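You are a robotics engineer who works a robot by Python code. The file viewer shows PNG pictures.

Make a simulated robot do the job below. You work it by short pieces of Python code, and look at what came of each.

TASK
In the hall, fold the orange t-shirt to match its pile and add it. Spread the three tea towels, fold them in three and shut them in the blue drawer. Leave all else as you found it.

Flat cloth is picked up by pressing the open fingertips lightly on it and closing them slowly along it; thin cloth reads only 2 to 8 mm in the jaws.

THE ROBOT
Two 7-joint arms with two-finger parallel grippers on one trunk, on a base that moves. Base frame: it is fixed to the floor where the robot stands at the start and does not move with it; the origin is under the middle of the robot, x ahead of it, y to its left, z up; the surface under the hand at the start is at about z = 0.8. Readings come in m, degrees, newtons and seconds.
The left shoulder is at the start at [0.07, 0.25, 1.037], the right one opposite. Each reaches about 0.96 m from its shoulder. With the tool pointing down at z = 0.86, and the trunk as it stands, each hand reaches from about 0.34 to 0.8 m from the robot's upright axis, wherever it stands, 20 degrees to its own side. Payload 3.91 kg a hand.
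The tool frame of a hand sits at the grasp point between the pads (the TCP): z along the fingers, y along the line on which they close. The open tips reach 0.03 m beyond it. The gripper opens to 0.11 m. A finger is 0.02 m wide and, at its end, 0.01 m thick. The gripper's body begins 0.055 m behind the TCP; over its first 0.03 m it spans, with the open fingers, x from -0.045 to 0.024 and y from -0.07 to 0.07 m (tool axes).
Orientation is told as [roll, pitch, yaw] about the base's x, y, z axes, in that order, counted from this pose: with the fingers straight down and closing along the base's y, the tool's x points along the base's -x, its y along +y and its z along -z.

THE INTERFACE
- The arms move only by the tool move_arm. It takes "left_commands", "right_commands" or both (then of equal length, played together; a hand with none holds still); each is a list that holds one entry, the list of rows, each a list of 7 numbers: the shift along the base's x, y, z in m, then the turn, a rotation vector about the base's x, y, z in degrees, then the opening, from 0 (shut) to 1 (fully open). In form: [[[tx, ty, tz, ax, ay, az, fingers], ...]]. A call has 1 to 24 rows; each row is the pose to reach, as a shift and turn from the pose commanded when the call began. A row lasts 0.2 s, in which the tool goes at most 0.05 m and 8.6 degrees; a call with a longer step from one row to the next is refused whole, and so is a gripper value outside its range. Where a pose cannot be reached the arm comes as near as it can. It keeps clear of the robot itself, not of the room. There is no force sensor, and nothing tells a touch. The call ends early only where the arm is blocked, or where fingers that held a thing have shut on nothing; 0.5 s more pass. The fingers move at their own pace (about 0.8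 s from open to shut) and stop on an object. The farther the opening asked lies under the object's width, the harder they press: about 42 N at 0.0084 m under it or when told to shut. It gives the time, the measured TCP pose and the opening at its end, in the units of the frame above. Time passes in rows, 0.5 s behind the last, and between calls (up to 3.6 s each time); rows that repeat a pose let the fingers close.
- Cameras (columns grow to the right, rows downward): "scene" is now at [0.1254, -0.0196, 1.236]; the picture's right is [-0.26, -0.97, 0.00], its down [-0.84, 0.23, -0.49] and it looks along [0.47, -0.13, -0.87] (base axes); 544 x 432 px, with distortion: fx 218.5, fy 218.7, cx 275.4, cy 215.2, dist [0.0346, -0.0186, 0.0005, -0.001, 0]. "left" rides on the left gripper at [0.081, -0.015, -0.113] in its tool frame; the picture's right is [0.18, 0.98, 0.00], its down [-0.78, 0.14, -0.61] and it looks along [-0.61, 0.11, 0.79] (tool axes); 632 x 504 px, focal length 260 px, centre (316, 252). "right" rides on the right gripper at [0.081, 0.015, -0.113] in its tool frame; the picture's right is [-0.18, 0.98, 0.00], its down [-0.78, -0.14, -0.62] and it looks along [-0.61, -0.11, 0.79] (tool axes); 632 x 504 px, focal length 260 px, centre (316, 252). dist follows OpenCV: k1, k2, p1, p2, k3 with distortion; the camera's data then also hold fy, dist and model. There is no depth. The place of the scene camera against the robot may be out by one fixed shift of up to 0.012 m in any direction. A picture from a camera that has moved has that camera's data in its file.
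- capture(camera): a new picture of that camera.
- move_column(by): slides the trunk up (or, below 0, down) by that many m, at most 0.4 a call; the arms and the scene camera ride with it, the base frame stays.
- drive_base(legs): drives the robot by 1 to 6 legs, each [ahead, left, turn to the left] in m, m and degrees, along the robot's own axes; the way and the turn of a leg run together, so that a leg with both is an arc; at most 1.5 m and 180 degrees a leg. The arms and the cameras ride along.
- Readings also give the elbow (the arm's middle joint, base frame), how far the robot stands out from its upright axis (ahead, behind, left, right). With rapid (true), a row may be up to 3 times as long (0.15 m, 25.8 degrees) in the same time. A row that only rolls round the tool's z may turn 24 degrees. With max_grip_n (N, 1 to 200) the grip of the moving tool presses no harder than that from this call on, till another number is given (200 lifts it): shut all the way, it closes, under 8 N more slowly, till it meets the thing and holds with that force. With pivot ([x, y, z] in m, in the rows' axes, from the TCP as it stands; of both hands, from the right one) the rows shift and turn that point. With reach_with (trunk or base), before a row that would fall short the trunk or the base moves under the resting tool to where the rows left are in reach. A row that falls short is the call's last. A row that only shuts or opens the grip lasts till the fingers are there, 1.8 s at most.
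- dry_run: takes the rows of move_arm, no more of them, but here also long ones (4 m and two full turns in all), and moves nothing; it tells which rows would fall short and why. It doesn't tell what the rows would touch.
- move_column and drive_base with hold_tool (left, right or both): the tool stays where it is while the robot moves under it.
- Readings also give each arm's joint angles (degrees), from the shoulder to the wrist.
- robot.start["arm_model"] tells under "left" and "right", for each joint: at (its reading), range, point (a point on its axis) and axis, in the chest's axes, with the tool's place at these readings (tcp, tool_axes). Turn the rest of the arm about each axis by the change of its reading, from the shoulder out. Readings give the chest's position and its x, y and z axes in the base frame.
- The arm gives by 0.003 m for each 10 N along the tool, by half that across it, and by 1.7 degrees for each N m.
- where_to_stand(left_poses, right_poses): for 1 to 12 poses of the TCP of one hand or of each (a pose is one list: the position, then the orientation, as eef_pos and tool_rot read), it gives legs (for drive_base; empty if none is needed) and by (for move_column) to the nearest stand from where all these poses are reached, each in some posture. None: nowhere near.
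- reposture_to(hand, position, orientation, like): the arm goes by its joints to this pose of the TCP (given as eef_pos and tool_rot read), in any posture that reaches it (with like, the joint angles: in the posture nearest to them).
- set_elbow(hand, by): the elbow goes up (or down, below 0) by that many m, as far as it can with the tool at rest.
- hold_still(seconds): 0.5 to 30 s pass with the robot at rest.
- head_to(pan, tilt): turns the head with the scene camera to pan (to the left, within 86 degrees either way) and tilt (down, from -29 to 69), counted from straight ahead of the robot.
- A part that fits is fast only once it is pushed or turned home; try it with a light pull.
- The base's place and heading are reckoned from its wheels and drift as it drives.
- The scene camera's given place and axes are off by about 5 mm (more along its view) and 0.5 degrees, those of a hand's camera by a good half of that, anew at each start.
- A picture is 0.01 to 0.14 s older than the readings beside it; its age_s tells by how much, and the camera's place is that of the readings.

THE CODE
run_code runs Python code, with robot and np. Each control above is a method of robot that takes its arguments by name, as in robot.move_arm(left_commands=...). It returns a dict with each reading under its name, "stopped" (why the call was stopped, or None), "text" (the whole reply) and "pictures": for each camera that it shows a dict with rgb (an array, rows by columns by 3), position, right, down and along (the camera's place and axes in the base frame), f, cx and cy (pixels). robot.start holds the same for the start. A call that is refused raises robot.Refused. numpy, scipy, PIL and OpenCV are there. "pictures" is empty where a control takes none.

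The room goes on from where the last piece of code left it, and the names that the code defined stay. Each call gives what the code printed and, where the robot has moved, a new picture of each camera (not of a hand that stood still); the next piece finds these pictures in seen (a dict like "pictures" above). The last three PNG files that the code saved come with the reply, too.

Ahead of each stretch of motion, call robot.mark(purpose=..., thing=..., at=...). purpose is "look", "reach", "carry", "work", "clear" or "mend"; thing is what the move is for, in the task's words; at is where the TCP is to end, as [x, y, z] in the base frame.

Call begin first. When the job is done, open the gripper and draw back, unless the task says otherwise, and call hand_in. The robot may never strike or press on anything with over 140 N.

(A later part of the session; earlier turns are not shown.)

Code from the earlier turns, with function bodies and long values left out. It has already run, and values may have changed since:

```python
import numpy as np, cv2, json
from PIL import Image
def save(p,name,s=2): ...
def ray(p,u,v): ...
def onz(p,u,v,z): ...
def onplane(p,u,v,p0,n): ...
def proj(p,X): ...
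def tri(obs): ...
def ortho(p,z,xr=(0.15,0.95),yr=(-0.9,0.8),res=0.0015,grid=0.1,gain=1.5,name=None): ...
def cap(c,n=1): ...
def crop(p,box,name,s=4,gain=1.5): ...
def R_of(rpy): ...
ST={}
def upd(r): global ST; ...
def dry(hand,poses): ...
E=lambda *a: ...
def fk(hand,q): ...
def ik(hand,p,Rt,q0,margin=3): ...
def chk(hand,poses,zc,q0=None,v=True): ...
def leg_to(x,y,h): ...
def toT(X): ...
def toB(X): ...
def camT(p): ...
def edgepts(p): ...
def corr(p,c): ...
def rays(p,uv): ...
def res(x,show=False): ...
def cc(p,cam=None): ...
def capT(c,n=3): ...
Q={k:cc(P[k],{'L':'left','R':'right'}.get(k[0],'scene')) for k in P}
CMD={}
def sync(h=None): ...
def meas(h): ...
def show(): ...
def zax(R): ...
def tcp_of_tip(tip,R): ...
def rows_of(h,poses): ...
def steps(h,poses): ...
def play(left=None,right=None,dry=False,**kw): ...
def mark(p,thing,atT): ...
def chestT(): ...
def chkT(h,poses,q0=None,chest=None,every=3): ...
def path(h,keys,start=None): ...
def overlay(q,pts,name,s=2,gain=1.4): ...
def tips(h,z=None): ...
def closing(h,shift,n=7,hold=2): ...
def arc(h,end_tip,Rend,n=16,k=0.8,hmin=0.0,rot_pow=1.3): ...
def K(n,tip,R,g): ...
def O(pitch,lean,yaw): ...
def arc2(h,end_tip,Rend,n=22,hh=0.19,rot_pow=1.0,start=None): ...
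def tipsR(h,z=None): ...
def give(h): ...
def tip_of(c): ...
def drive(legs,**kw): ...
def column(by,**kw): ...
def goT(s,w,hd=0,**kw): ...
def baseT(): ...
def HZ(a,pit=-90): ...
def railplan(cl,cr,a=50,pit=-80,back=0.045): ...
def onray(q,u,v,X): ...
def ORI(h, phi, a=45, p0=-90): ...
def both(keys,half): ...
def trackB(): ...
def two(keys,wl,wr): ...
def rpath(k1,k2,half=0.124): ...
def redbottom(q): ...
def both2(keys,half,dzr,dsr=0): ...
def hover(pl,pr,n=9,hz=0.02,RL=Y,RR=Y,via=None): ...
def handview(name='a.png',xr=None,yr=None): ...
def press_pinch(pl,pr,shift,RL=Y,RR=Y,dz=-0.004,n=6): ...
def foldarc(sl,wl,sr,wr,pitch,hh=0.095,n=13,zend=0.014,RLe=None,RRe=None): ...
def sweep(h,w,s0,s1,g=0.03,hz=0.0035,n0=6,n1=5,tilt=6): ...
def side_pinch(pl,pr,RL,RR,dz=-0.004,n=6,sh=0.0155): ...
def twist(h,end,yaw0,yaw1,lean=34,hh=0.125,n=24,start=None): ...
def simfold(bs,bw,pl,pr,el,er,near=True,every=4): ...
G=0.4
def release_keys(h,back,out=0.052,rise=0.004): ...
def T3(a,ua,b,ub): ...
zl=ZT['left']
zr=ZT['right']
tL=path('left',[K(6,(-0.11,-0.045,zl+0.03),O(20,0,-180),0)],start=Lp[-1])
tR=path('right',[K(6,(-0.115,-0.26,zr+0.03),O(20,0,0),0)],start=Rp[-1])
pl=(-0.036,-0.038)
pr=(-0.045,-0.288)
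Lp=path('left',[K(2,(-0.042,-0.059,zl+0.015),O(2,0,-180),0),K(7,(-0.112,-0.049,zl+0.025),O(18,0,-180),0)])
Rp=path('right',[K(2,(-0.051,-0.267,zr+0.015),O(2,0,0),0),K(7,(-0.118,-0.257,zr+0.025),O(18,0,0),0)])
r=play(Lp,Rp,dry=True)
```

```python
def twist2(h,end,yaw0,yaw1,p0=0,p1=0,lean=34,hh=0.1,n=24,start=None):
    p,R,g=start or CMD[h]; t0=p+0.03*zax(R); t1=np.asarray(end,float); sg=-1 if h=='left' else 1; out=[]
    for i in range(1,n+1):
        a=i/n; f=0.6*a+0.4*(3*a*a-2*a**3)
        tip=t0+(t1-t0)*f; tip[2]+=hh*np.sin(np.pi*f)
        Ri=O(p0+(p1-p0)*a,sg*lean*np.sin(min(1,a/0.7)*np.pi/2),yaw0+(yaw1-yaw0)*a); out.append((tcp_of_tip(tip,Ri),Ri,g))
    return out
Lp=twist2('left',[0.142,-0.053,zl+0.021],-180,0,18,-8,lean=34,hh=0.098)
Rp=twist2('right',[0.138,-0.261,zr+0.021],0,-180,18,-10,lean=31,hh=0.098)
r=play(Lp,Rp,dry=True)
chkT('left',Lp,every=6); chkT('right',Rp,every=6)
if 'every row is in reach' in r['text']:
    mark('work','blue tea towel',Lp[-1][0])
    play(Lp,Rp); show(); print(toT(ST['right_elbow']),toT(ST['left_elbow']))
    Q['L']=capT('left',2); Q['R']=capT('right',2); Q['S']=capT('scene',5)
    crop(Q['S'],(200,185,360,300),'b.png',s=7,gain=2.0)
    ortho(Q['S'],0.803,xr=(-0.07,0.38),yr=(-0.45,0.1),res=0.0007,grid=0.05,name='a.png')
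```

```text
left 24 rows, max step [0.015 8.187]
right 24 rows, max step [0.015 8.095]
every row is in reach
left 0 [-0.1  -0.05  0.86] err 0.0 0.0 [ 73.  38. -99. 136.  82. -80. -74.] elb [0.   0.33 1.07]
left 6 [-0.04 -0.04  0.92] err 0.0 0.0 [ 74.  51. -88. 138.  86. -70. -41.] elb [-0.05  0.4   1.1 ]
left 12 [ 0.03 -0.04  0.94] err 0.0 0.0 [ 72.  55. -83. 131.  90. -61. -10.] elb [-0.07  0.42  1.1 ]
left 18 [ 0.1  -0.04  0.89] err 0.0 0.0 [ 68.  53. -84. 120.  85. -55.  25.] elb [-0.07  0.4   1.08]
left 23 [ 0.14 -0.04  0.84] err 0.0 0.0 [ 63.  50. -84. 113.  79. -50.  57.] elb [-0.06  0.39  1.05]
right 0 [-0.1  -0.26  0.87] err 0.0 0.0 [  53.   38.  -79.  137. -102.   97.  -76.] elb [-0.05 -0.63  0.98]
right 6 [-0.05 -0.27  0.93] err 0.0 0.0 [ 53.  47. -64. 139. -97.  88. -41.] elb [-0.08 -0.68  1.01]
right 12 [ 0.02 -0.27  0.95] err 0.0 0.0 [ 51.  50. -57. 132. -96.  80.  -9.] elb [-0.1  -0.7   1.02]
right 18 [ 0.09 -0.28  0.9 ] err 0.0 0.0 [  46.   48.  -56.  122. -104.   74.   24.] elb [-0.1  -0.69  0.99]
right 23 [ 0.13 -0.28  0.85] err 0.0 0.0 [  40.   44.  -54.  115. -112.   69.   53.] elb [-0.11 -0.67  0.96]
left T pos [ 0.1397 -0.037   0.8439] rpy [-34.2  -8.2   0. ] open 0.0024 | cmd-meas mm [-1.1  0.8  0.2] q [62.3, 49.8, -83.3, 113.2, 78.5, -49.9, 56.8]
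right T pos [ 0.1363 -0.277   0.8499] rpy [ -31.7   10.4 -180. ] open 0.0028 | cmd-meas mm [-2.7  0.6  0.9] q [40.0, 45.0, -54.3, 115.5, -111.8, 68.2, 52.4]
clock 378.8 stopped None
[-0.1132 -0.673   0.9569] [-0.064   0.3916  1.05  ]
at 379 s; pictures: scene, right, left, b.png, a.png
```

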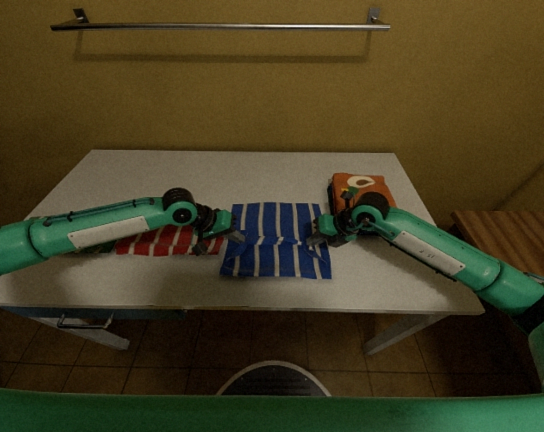

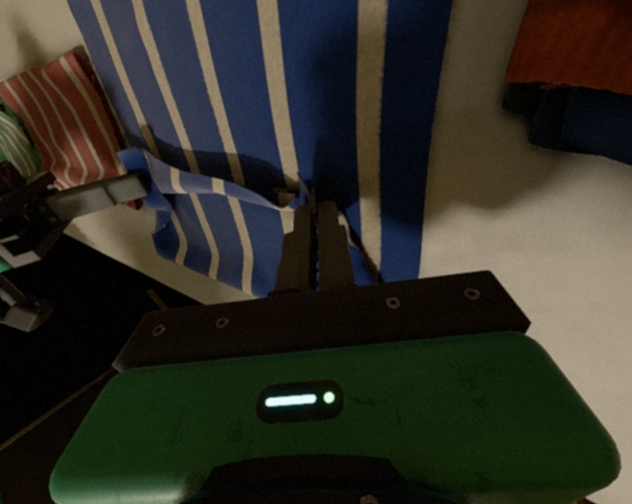

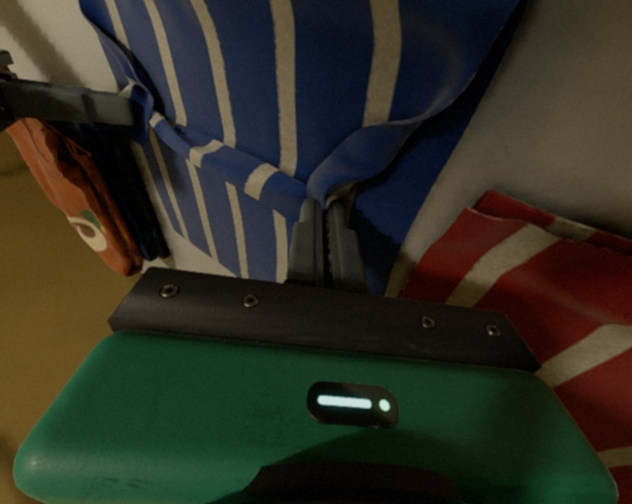

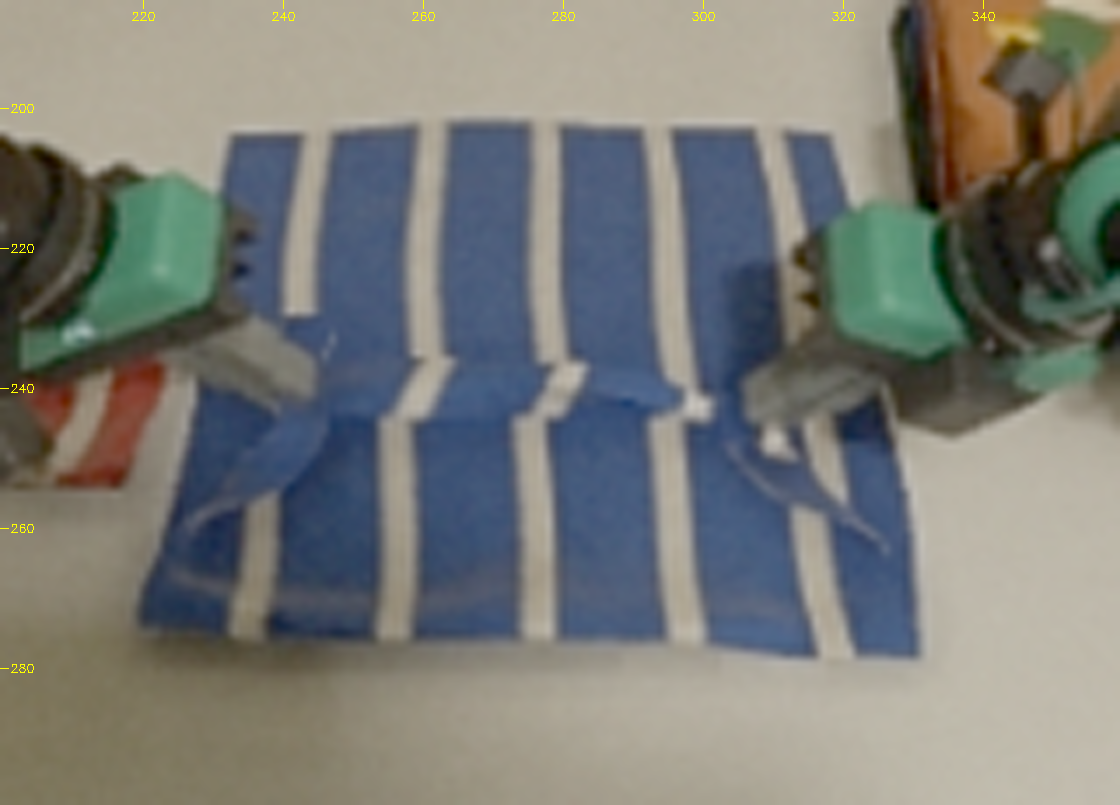

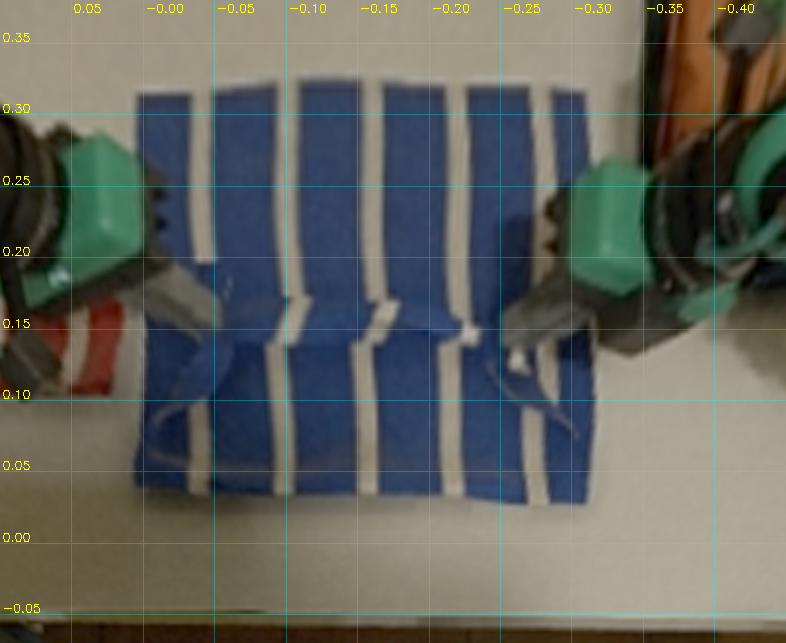

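```python
crop(Q['L'],(80,20,480,300),'a.png',s=3,gain=2.0)
crop(Q['R'],(100,120,400,310),'b.png',s=4,gain=2.0)
for nm,obs in [('str2 edge',[(Q['L'],268,165),(Q['R'],175,170)]),('str2 low',[(Q['L'],250,194),(Q['R'],178,192)]),
  ('str2 edge b',[(Q['L'],250,194),(Q['R'],175,170)]),('str3 a',[(Q['L'],196,163),(Q['R'],217,180)])]:
    X,e=tri(obs); print(nm,X.round(4),np.round(e,4))
```

```text
str2 edge [ 0.1502 -0.1052  0.8086] [0.0164 0.0164]
str2 low [ 0.1488 -0.1094  0.824 ] [0.0016 0.0016]
str2 edge b [ 0.1622 -0.1155  0.819 ] [0.0055 0.0055]
str3 a [ 0.1571 -0.1732  0.8216] [0.0054 0.0054]
at 379 s; pictures: a.png, b.png
```

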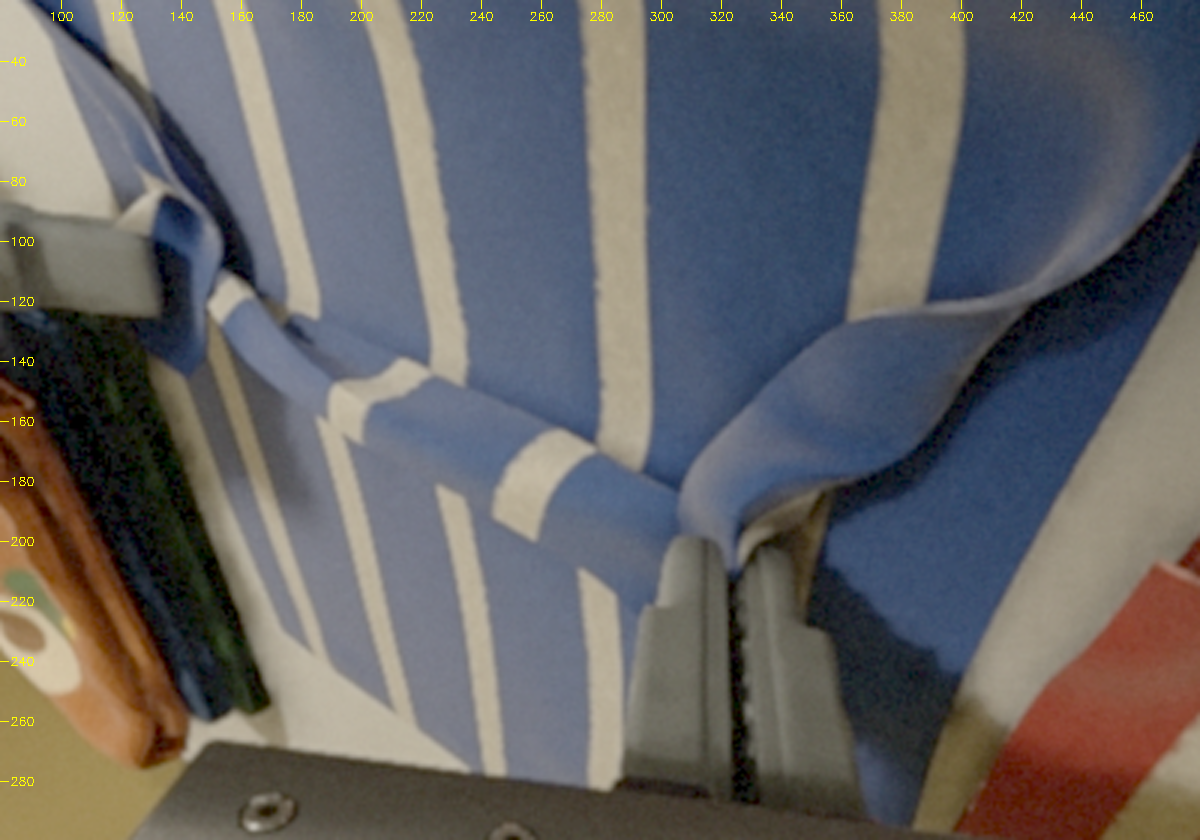

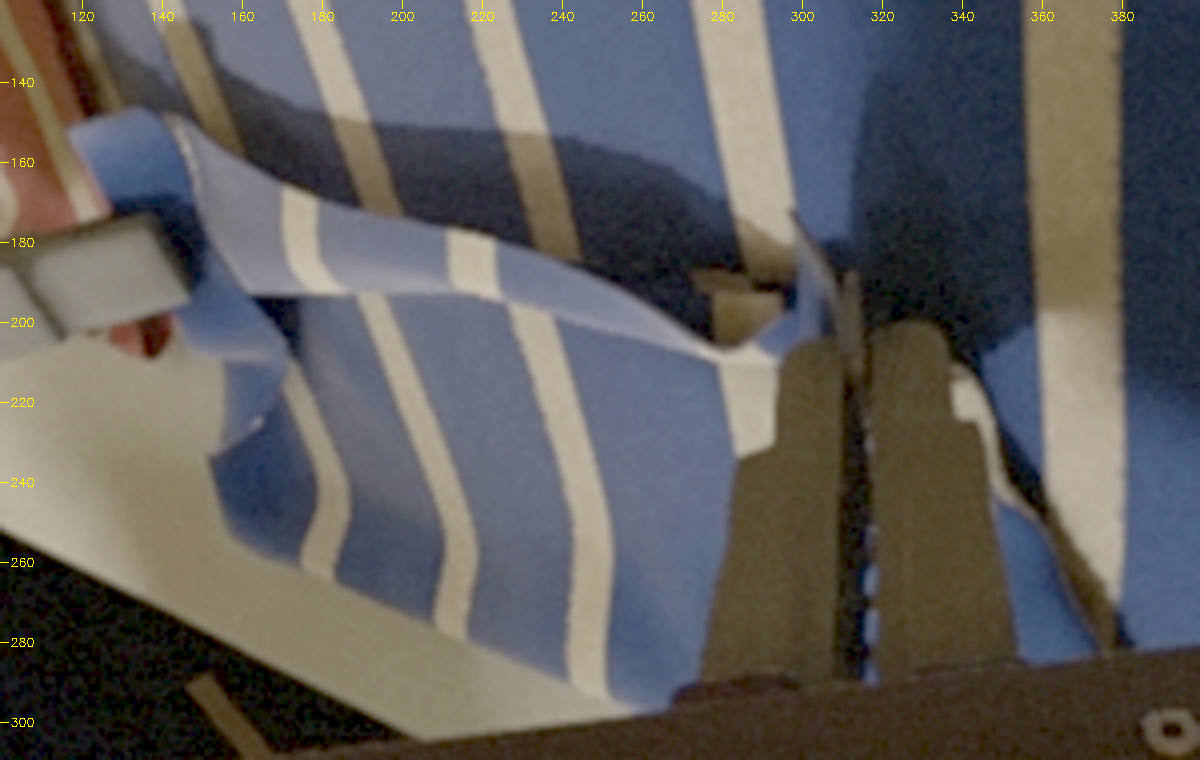

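```python
tl=tip_of(CMD['left']); tr=tip_of(CMD['right']); RL=CMD['left'][1]; RR=CMD['right'][1]; g=0.026/0.11
kl=[K(3,tl+[-0.001,0.008,0.003],RL,g),K(4,tl+[-0.014,0.048,0.005],RL,g),K(4,tl+[-0.005,0.06,0.07],O(-4,-18,0),0.3)]
kr=[K(3,tr+[-0.001,-0.008,0.003],RR,g),K(4,tr+[-0.014,-0.052,0.003],RR,g),K(4,tr+[-0.012,-0.05,0.075],O(-5,12,-180),0.3)]
Lp=path('left',kl); Rp=path('right',kr)
r=play(Lp,Rp,dry=True)
if 'every row is in reach' in r['text']:
    mark('clear','blue tea towel',Lp[-1][0])
    play(Lp,Rp); show()
    Q['L']=capT('left',2); Q['R']=capT('right',2); Q['S']=capT('scene',5)
    crop(Q['S'],(200,185,360,300),'c.png',s=7,gain=2.0)
    crop(Q['L'],(0,0,400,300),'a.png',s=3,gain=2.0)
    crop(Q['R'],(0,50,400,350),'b.png',s=3,gain=2.0)
```

```text
left 11 rows, max step [0.023 4.122]
right 11 rows, max step [0.026 4.91 ]
every row is in reach
left T pos [0.1364 0.0163 0.9184] rpy [-17.8  -4.   -0.1] open 0.0334 | cmd-meas mm [-1.4 -0.  -0.4] q [75.1, 52.0, -83.8, 117.3, 83.3, -71.4, 63.7]
right T pos [ 0.1257 -0.3176  0.9289] rpy [-12.3   5.5 179.8] open 0.0328 | cmd-meas mm [-2.3  0.4  0.8] q [53.8, 44.6, -56.0, 120.0, -108.8, 94.1, 64.2]
clock 381.4 stopped None
at 381 s; pictures: scene, right, left, c.png, a.png, b.png
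```

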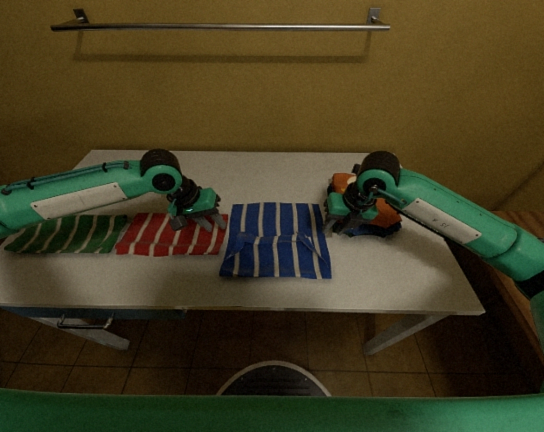

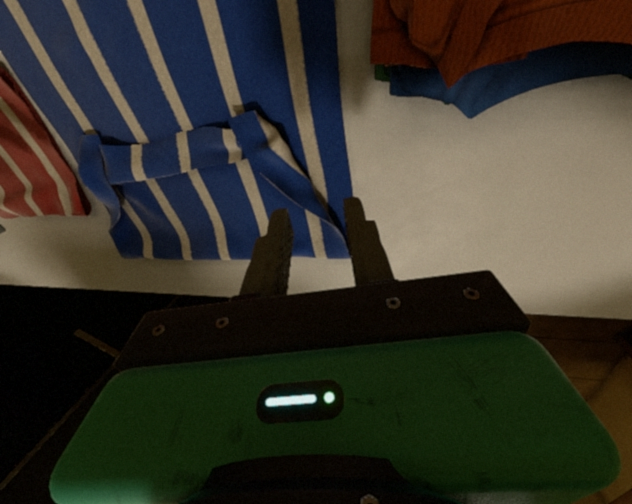

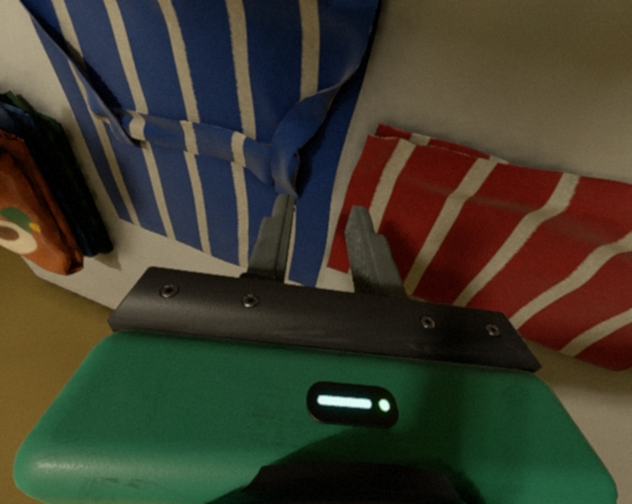

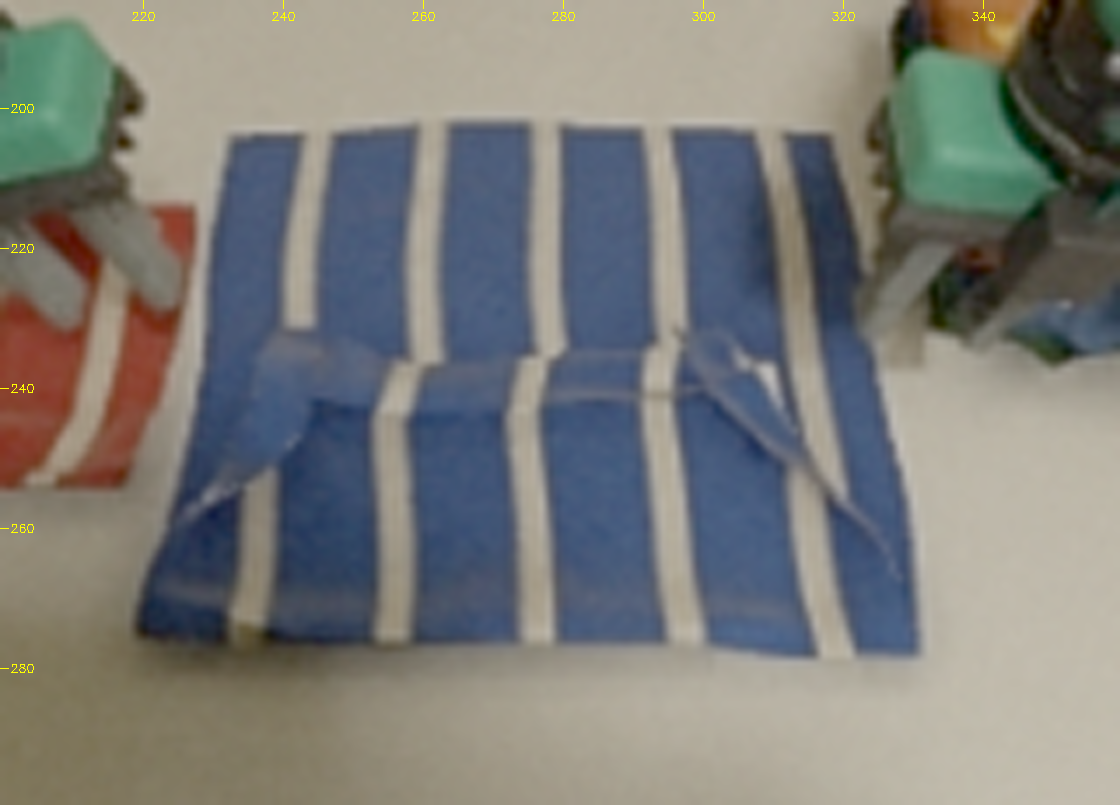

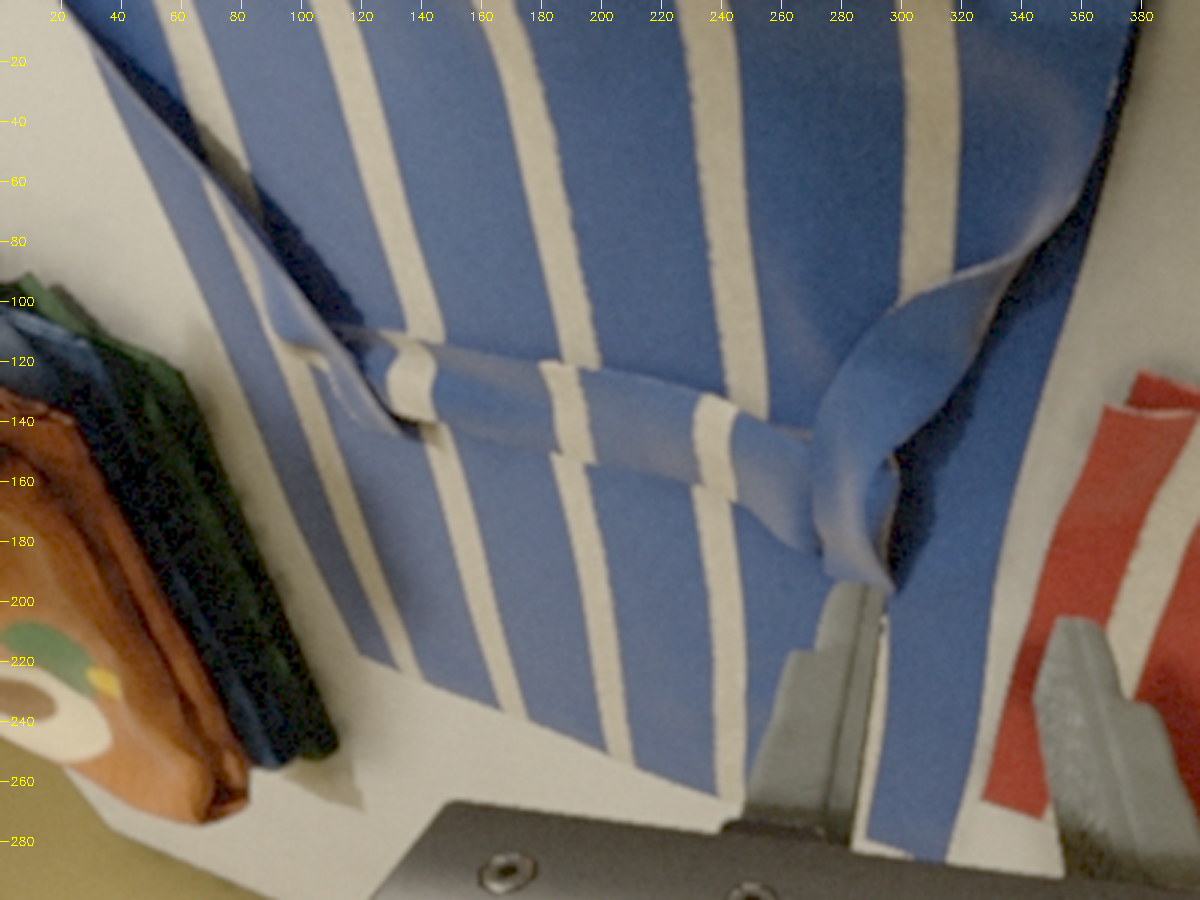

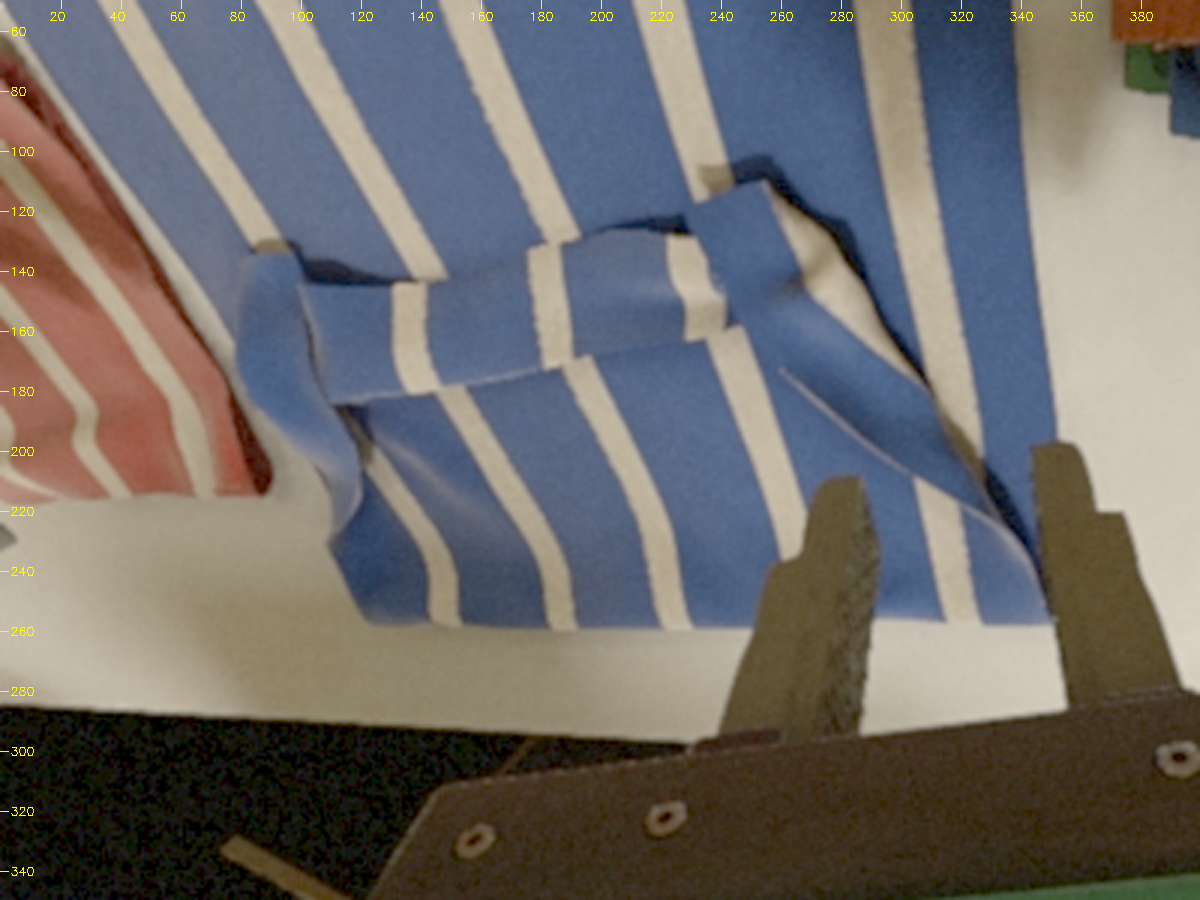

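```python
im1=ortho(Q['L'],0.811,xr=(0.0,0.22),yr=(-0.17,0.03),res=0.0003,grid=0.02,gain=2.0)
im2=ortho(Q['R'],0.816,xr=(0.0,0.22),yr=(-0.35,-0.15),res=0.0003,grid=0.02,gain=2.0)
Image.fromarray(np.hstack([im1[:733,:666],im2[:733,:666]])).save('b.png')
for nm,obs in [('R dogear corner',[(Q['L'],131,144),(Q['R'],229,117)]),
 ('R dogear corner S',[(Q['S'],296,231),(Q['R'],229,117)]),
 ('R dogear mid',[(Q['S'],311,250),(Q['R'],303,208)]),
 ('L dogear mid',[(Q['S'],238.5,251.5),(Q['L'],299,101)]),
 ('L corner',[(Q['L'],275,194),(Q['R'],96,134)]),
 ('pleat str2',[(Q['L'],238,132),(Q['R'],139,180)]),
 ('pleat str3',[(Q['L'],186,121),(Q['R'],185,172)]),
 ('edge str2',[(Q['L'],239,165),(Q['R'],136,143)]),
 ('edge str3',[(Q['L'],192,153),(Q['R'],181,131)]),
 ('edge str4',[(Q['L'],139,140),(Q['R'],227,128)])]:
    X,e=tri(obs); print(nm,X.round(4),np.round(e,4))
```

```text
R dogear corner [ 0.1849 -0.2255  0.813 ] [0.0063 0.0063]
R dogear corner S [ 0.1899 -0.2202  0.8071] [0.001 0.001]
R dogear mid [ 0.1072 -0.2676  0.8166] [0.0077 0.0077]
L dogear mid [ 0.0977 -0.0414  0.8202] [0.0055 0.0055]
L corner [ 0.1929 -0.0589  0.8029] [0.0038 0.0038]
pleat str2 [ 0.1397 -0.0942  0.8116] [0.0072 0.0072]
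pleat str3 [ 0.1434 -0.1527  0.8079] [0.0053 0.0053]
edge str2 [ 0.1765 -0.1021  0.8001] [0.0057 0.0057]
edge str3 [ 0.1804 -0.1603  0.7983] [0.0056 0.0056]
edge str4 [ 0.1779 -0.2173  0.809 ] [0.0048 0.0048]
at 381 s; pictures: b.png
```

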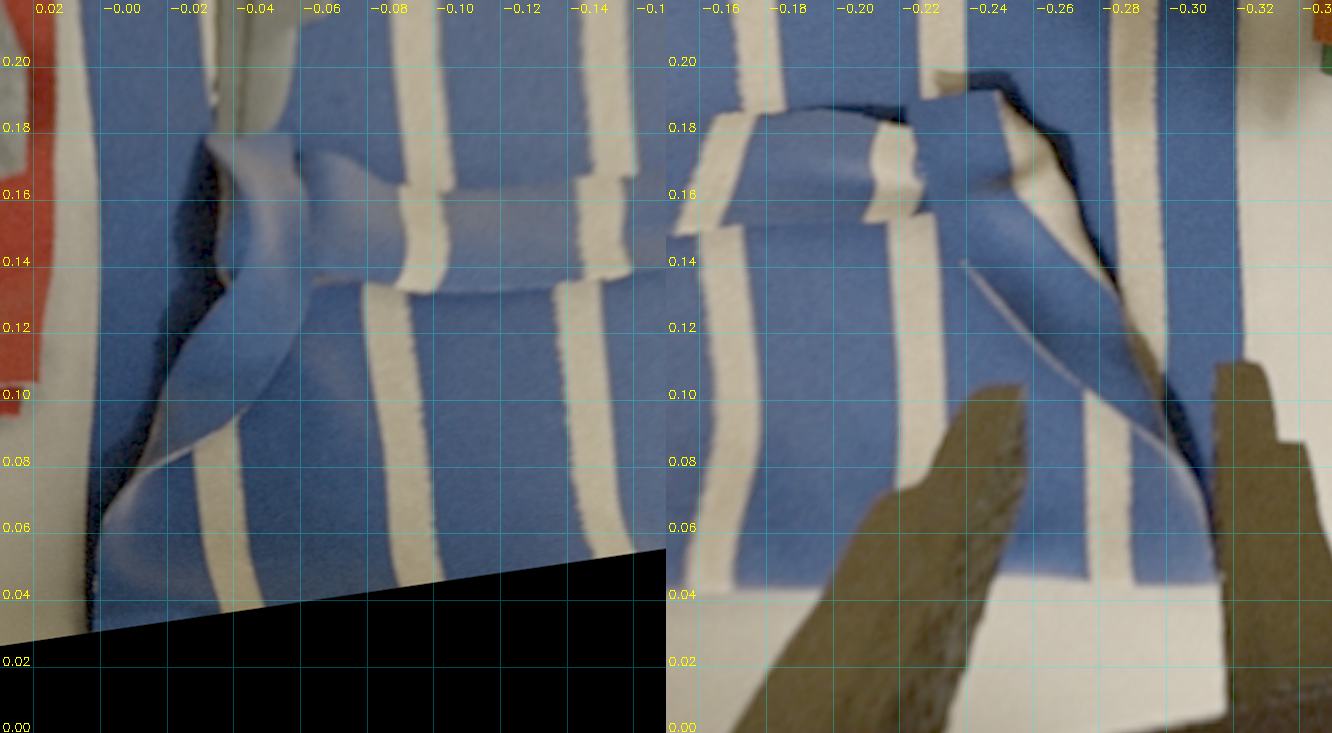

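```python
RL=O(0,-8,0); RR=O(0,8,-180); RL0=O(0,0,0); RR0=O(0,0,-180)
Lp=path('left',[K(5,(0.108,-0.072,zl+0.04),RL,0),K(3,(0.106,-0.078,zl+0.005),RL,0),K(6,(0.108,-0.022,zl+0.0042),RL0,0),K(3,(0.126,-0.008,zl+0.004),RL0,0),K(6,(0.198,-0.008,zl+0.004),RL0,0),K(3,(0.205,-0.02,zl+0.05),RL0,0.1)])
Rp=path('right',[K(5,(0.116,-0.235,zr+0.04),RR,0),K(3,(0.114,-0.229,zr+0.005),RR,0),K(6,(0.118,-0.294,zr+0.0042),RR0,0),K(3,(0.138,-0.309,zr+0.004),RR0,0),K(6,(0.212,-0.309,zr+0.004),RR0,0),K(3,(0.215,-0.29,zr+0.05),RR0,0.1)])
r=play(Lp,Rp,dry=True)
if 'every row is in reach' in r['text']:
    mark('mend','blue tea towel',Rp[-1][0])
    play(Lp,Rp); show()
    Q['L']=capT('left',2); Q['R']=capT('right',2); Q['S']=capT('scene',5)
    crop(Q['S'],(200,185,360,300),'c.png',s=7,gain=2.0)
    ortho(Q['S'],0.803,xr=(-0.07,0.38),yr=(-0.45,0.1),res=0.0007,grid=0.05,name='a.png')
```

```text
left 26 rows, max step [0.026 2.154]
right 26 rows, max step [0.024 1.333]
every row is in reach
left T pos [ 0.2065 -0.0199  0.8788] rpy [-0.1  0.  -0.1] open 0.011 | cmd-meas mm [-1.5 -0.1 -0.3] q [78.8, 34.1, -90.3, 98.4, 79.7, -84.7, 64.9]
right T pos [ 0.218  -0.2909  0.8834] rpy [ -0.5   0.1 179.9] open 0.011 | cmd-meas mm [-3.   0.9  1.1] q [61.1, 30.8, -64.7, 96.6, -113.8, 100.7, 57.7]
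clock 387.7 stopped None
at 388 s; pictures: scene, right, left, c.png, a.png
```

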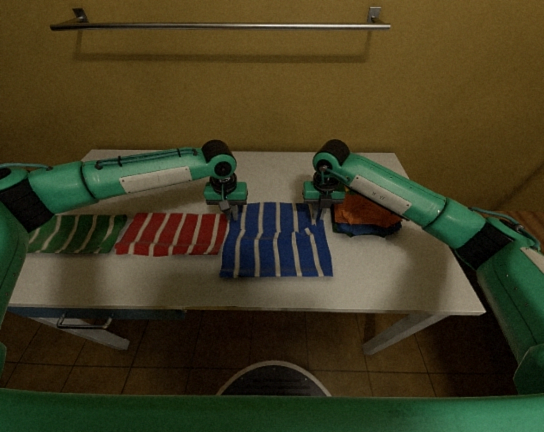

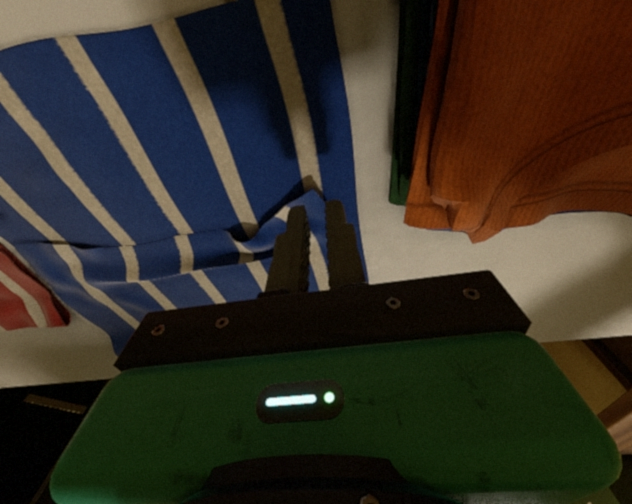

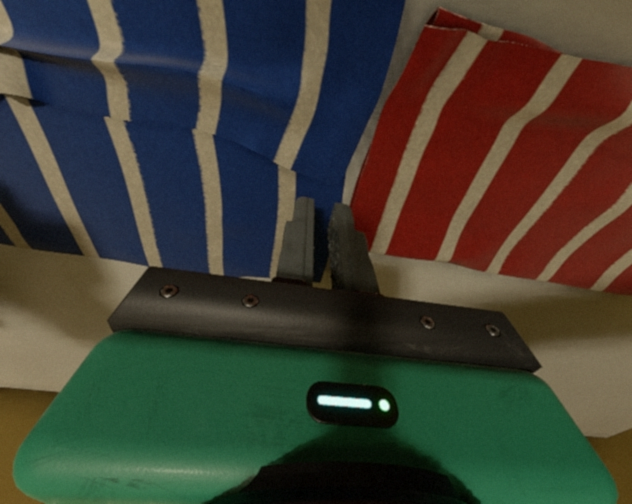

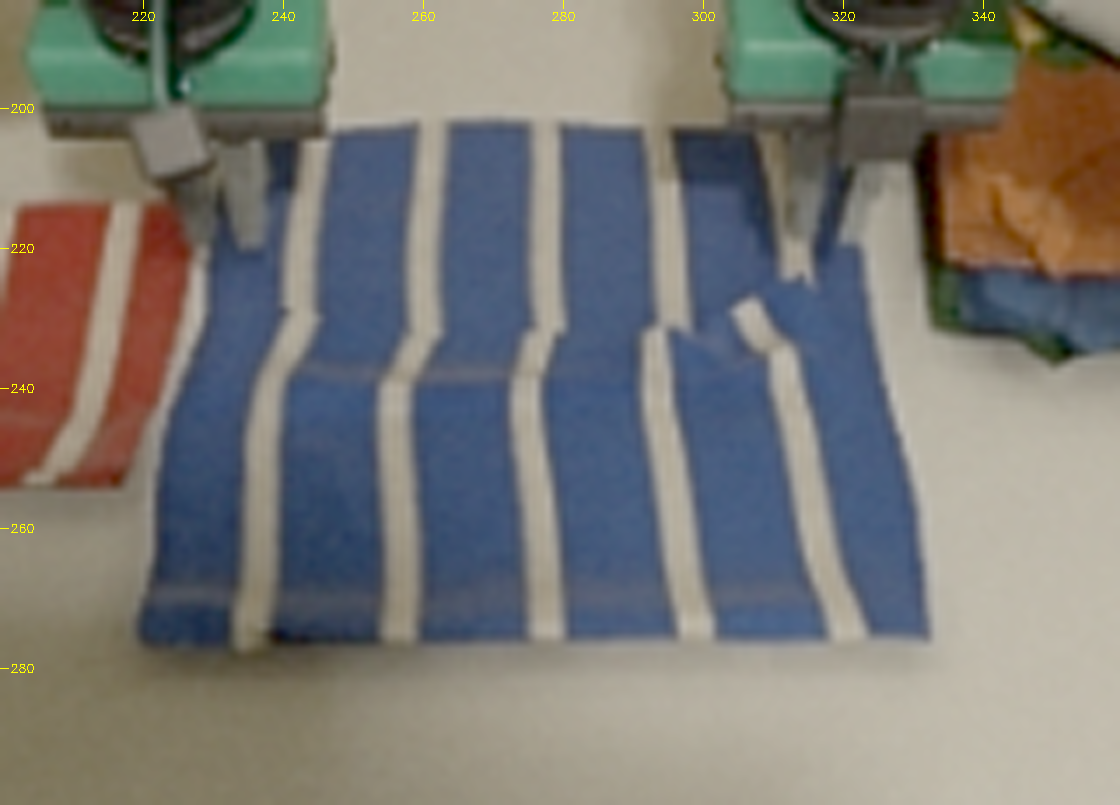

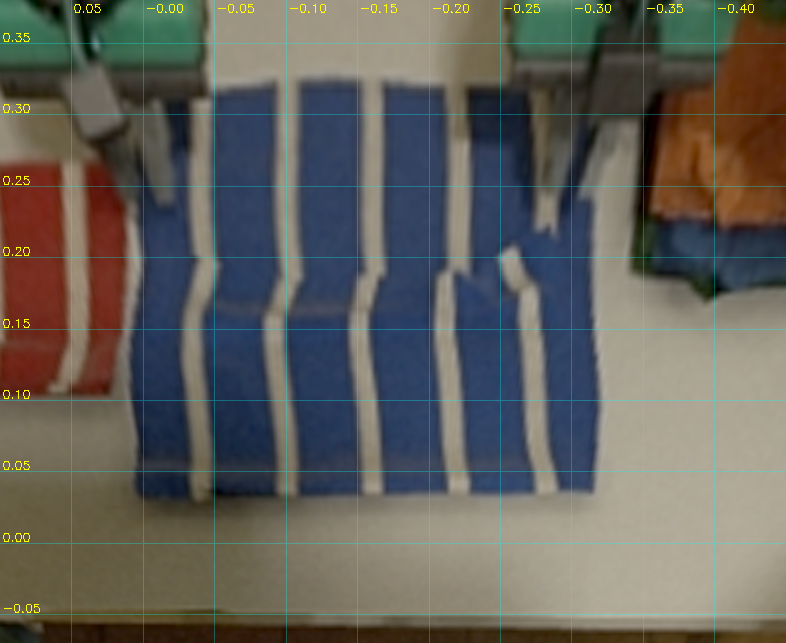

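```python
Lp=path('left',[K(6,(0.095,-0.05,zl+0.035),RL0,G),K(3,(0.085,-0.05,zl+0.003),RL0,G),K(7,(0.032,-0.05,zl+0.003),RL0,G),K(3,(0.036,-0.05,zl+0.04),RL0,G)])
Rp=path('right',[K(6,(0.10,-0.262,zr+0.035),RR0,G),K(3,(0.09,-0.262,zr+0.003),RR0,G),K(7,(0.032,-0.262,zr+0.003),RR0,G),K(3,(0.036,-0.262,zr+0.04),RR0,G)])
r=play(Lp,Rp,dry=True)
if 'every row is in reach' in r['text']:
    mark('mend','blue tea towel',Rp[-1][0])
    play(Lp,Rp); show()
    Q['L']=capT('left',2); Q['R']=capT('right',2); Q['S']=capT('scene',5)
    crop(Q['S'],(200,185,360,300),'c.png',s=7,gain=2.0)
    ortho(Q['S'],0.803,xr=(-0.07,0.38),yr=(-0.45,0.1),res=0.0007,grid=0.05,name='a.png')
```

```text
left 19 rows, max step [0.025 0.   ]
right 19 rows, max step [0.026 0.   ]
every row is in reach
left T pos [ 0.0373 -0.0499  0.8684] rpy [-0.1  0.1 -0.1] open 0.044 | cmd-meas mm [-1.3 -0.1  0.1] q [74.7, 36.4, -93.6, 125.2, 72.5, -86.8, 89.8]
right T pos [ 0.038  -0.2626  0.8739] rpy [  -0.4    0.4 -180. ] open 0.044 | cmd-meas mm [-2.   0.6  0.6] q [57.1, 36.4, -73.5, 126.2, -114.3, 101.1, 83.2]
clock 392.0 stopped None
at 392 s; pictures: scene, right, left, c.png, a.png
```

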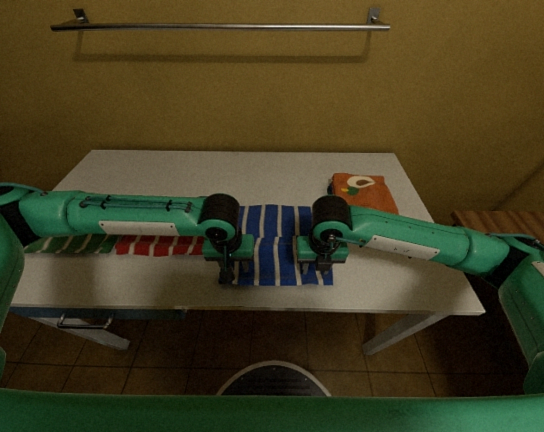

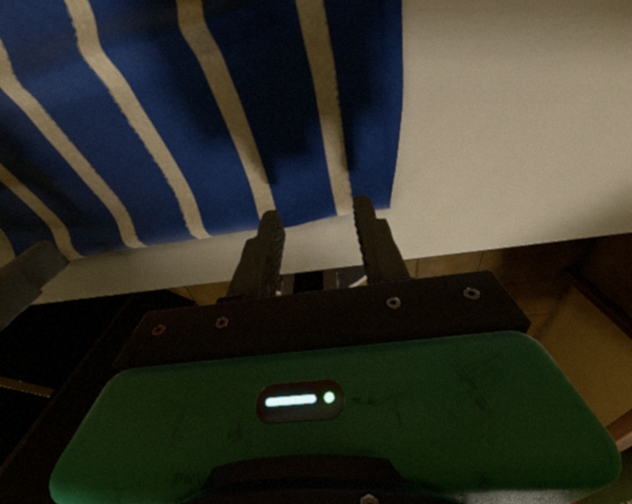

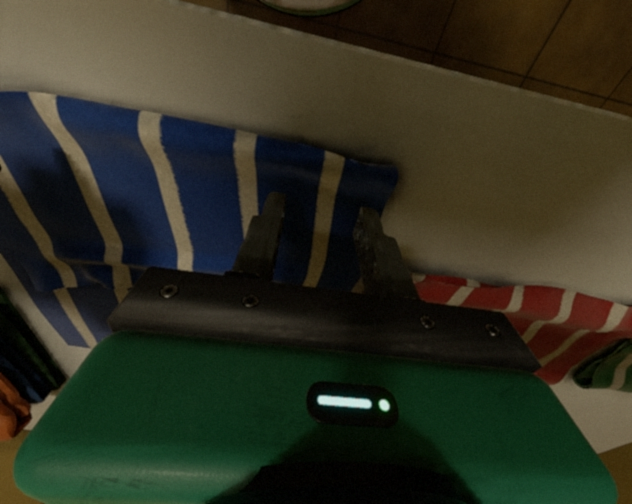

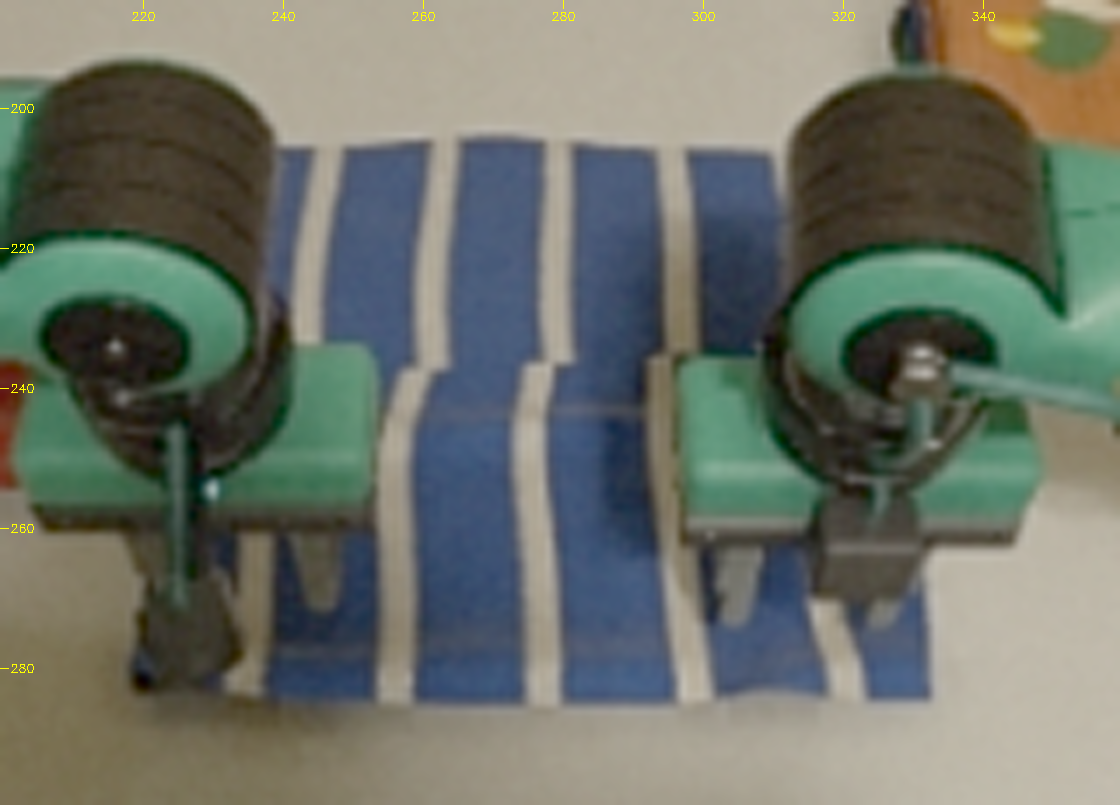

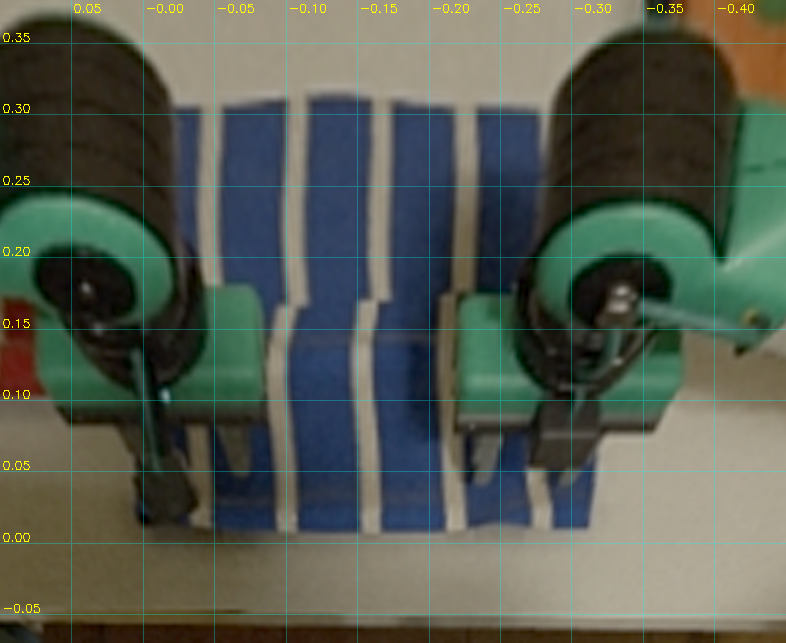

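```python
pl=(0.285,-0.032); pr=(0.292,-0.286)
Lp=path('left',[K(5,(0.16,-0.04,zl+0.055),RL0,G),K(5,(pl[0],pl[1],zl+0.028),RL0,G)])
Rp=path('right',[K(5,(0.16,-0.27,zr+0.055),RR0,G),K(5,(pr[0],pr[1],zr+0.028),RR0,G)])
r=play(Lp,Rp,dry=True)
if 'every row is in reach' in r['text']:
    mark('reach','blue tea towel',Lp[-1][0])
    play(Lp,Rp); show(); handview()
    Q['S']=capT('scene',5)
    crop(Q['S'],(200,185,360,300),'c.png',s=7,gain=2.0)
    crop(Q['R'],(0,100,460,340),'b.png',s=3,gain=2.2)
```

```text
left 10 rows, max step [0.031 0.   ]
right 10 rows, max step [0.033 0.   ]
every row is in reach
left T pos [ 0.2872 -0.0325  0.8565] rpy [-0.1  0.1 -0.1] open 0.044 | cmd-meas mm [-2.2  0.5  0. ] q [77.9, 25.8, -89.7, 79.4, 80.1, -83.0, 54.2]
right T pos [ 0.2944 -0.2874  0.8619] rpy [  -0.5    0.3 -180. ] open 0.044 | cmd-meas mm [-2.4  1.4  0.6] q [67.1, 25.4, -71.1, 78.9, -112.0, 93.3, 49.1]
clock 394.4 stopped None
at 394 s; pictures: scene, right, left, a.png, c.png, b.png
```

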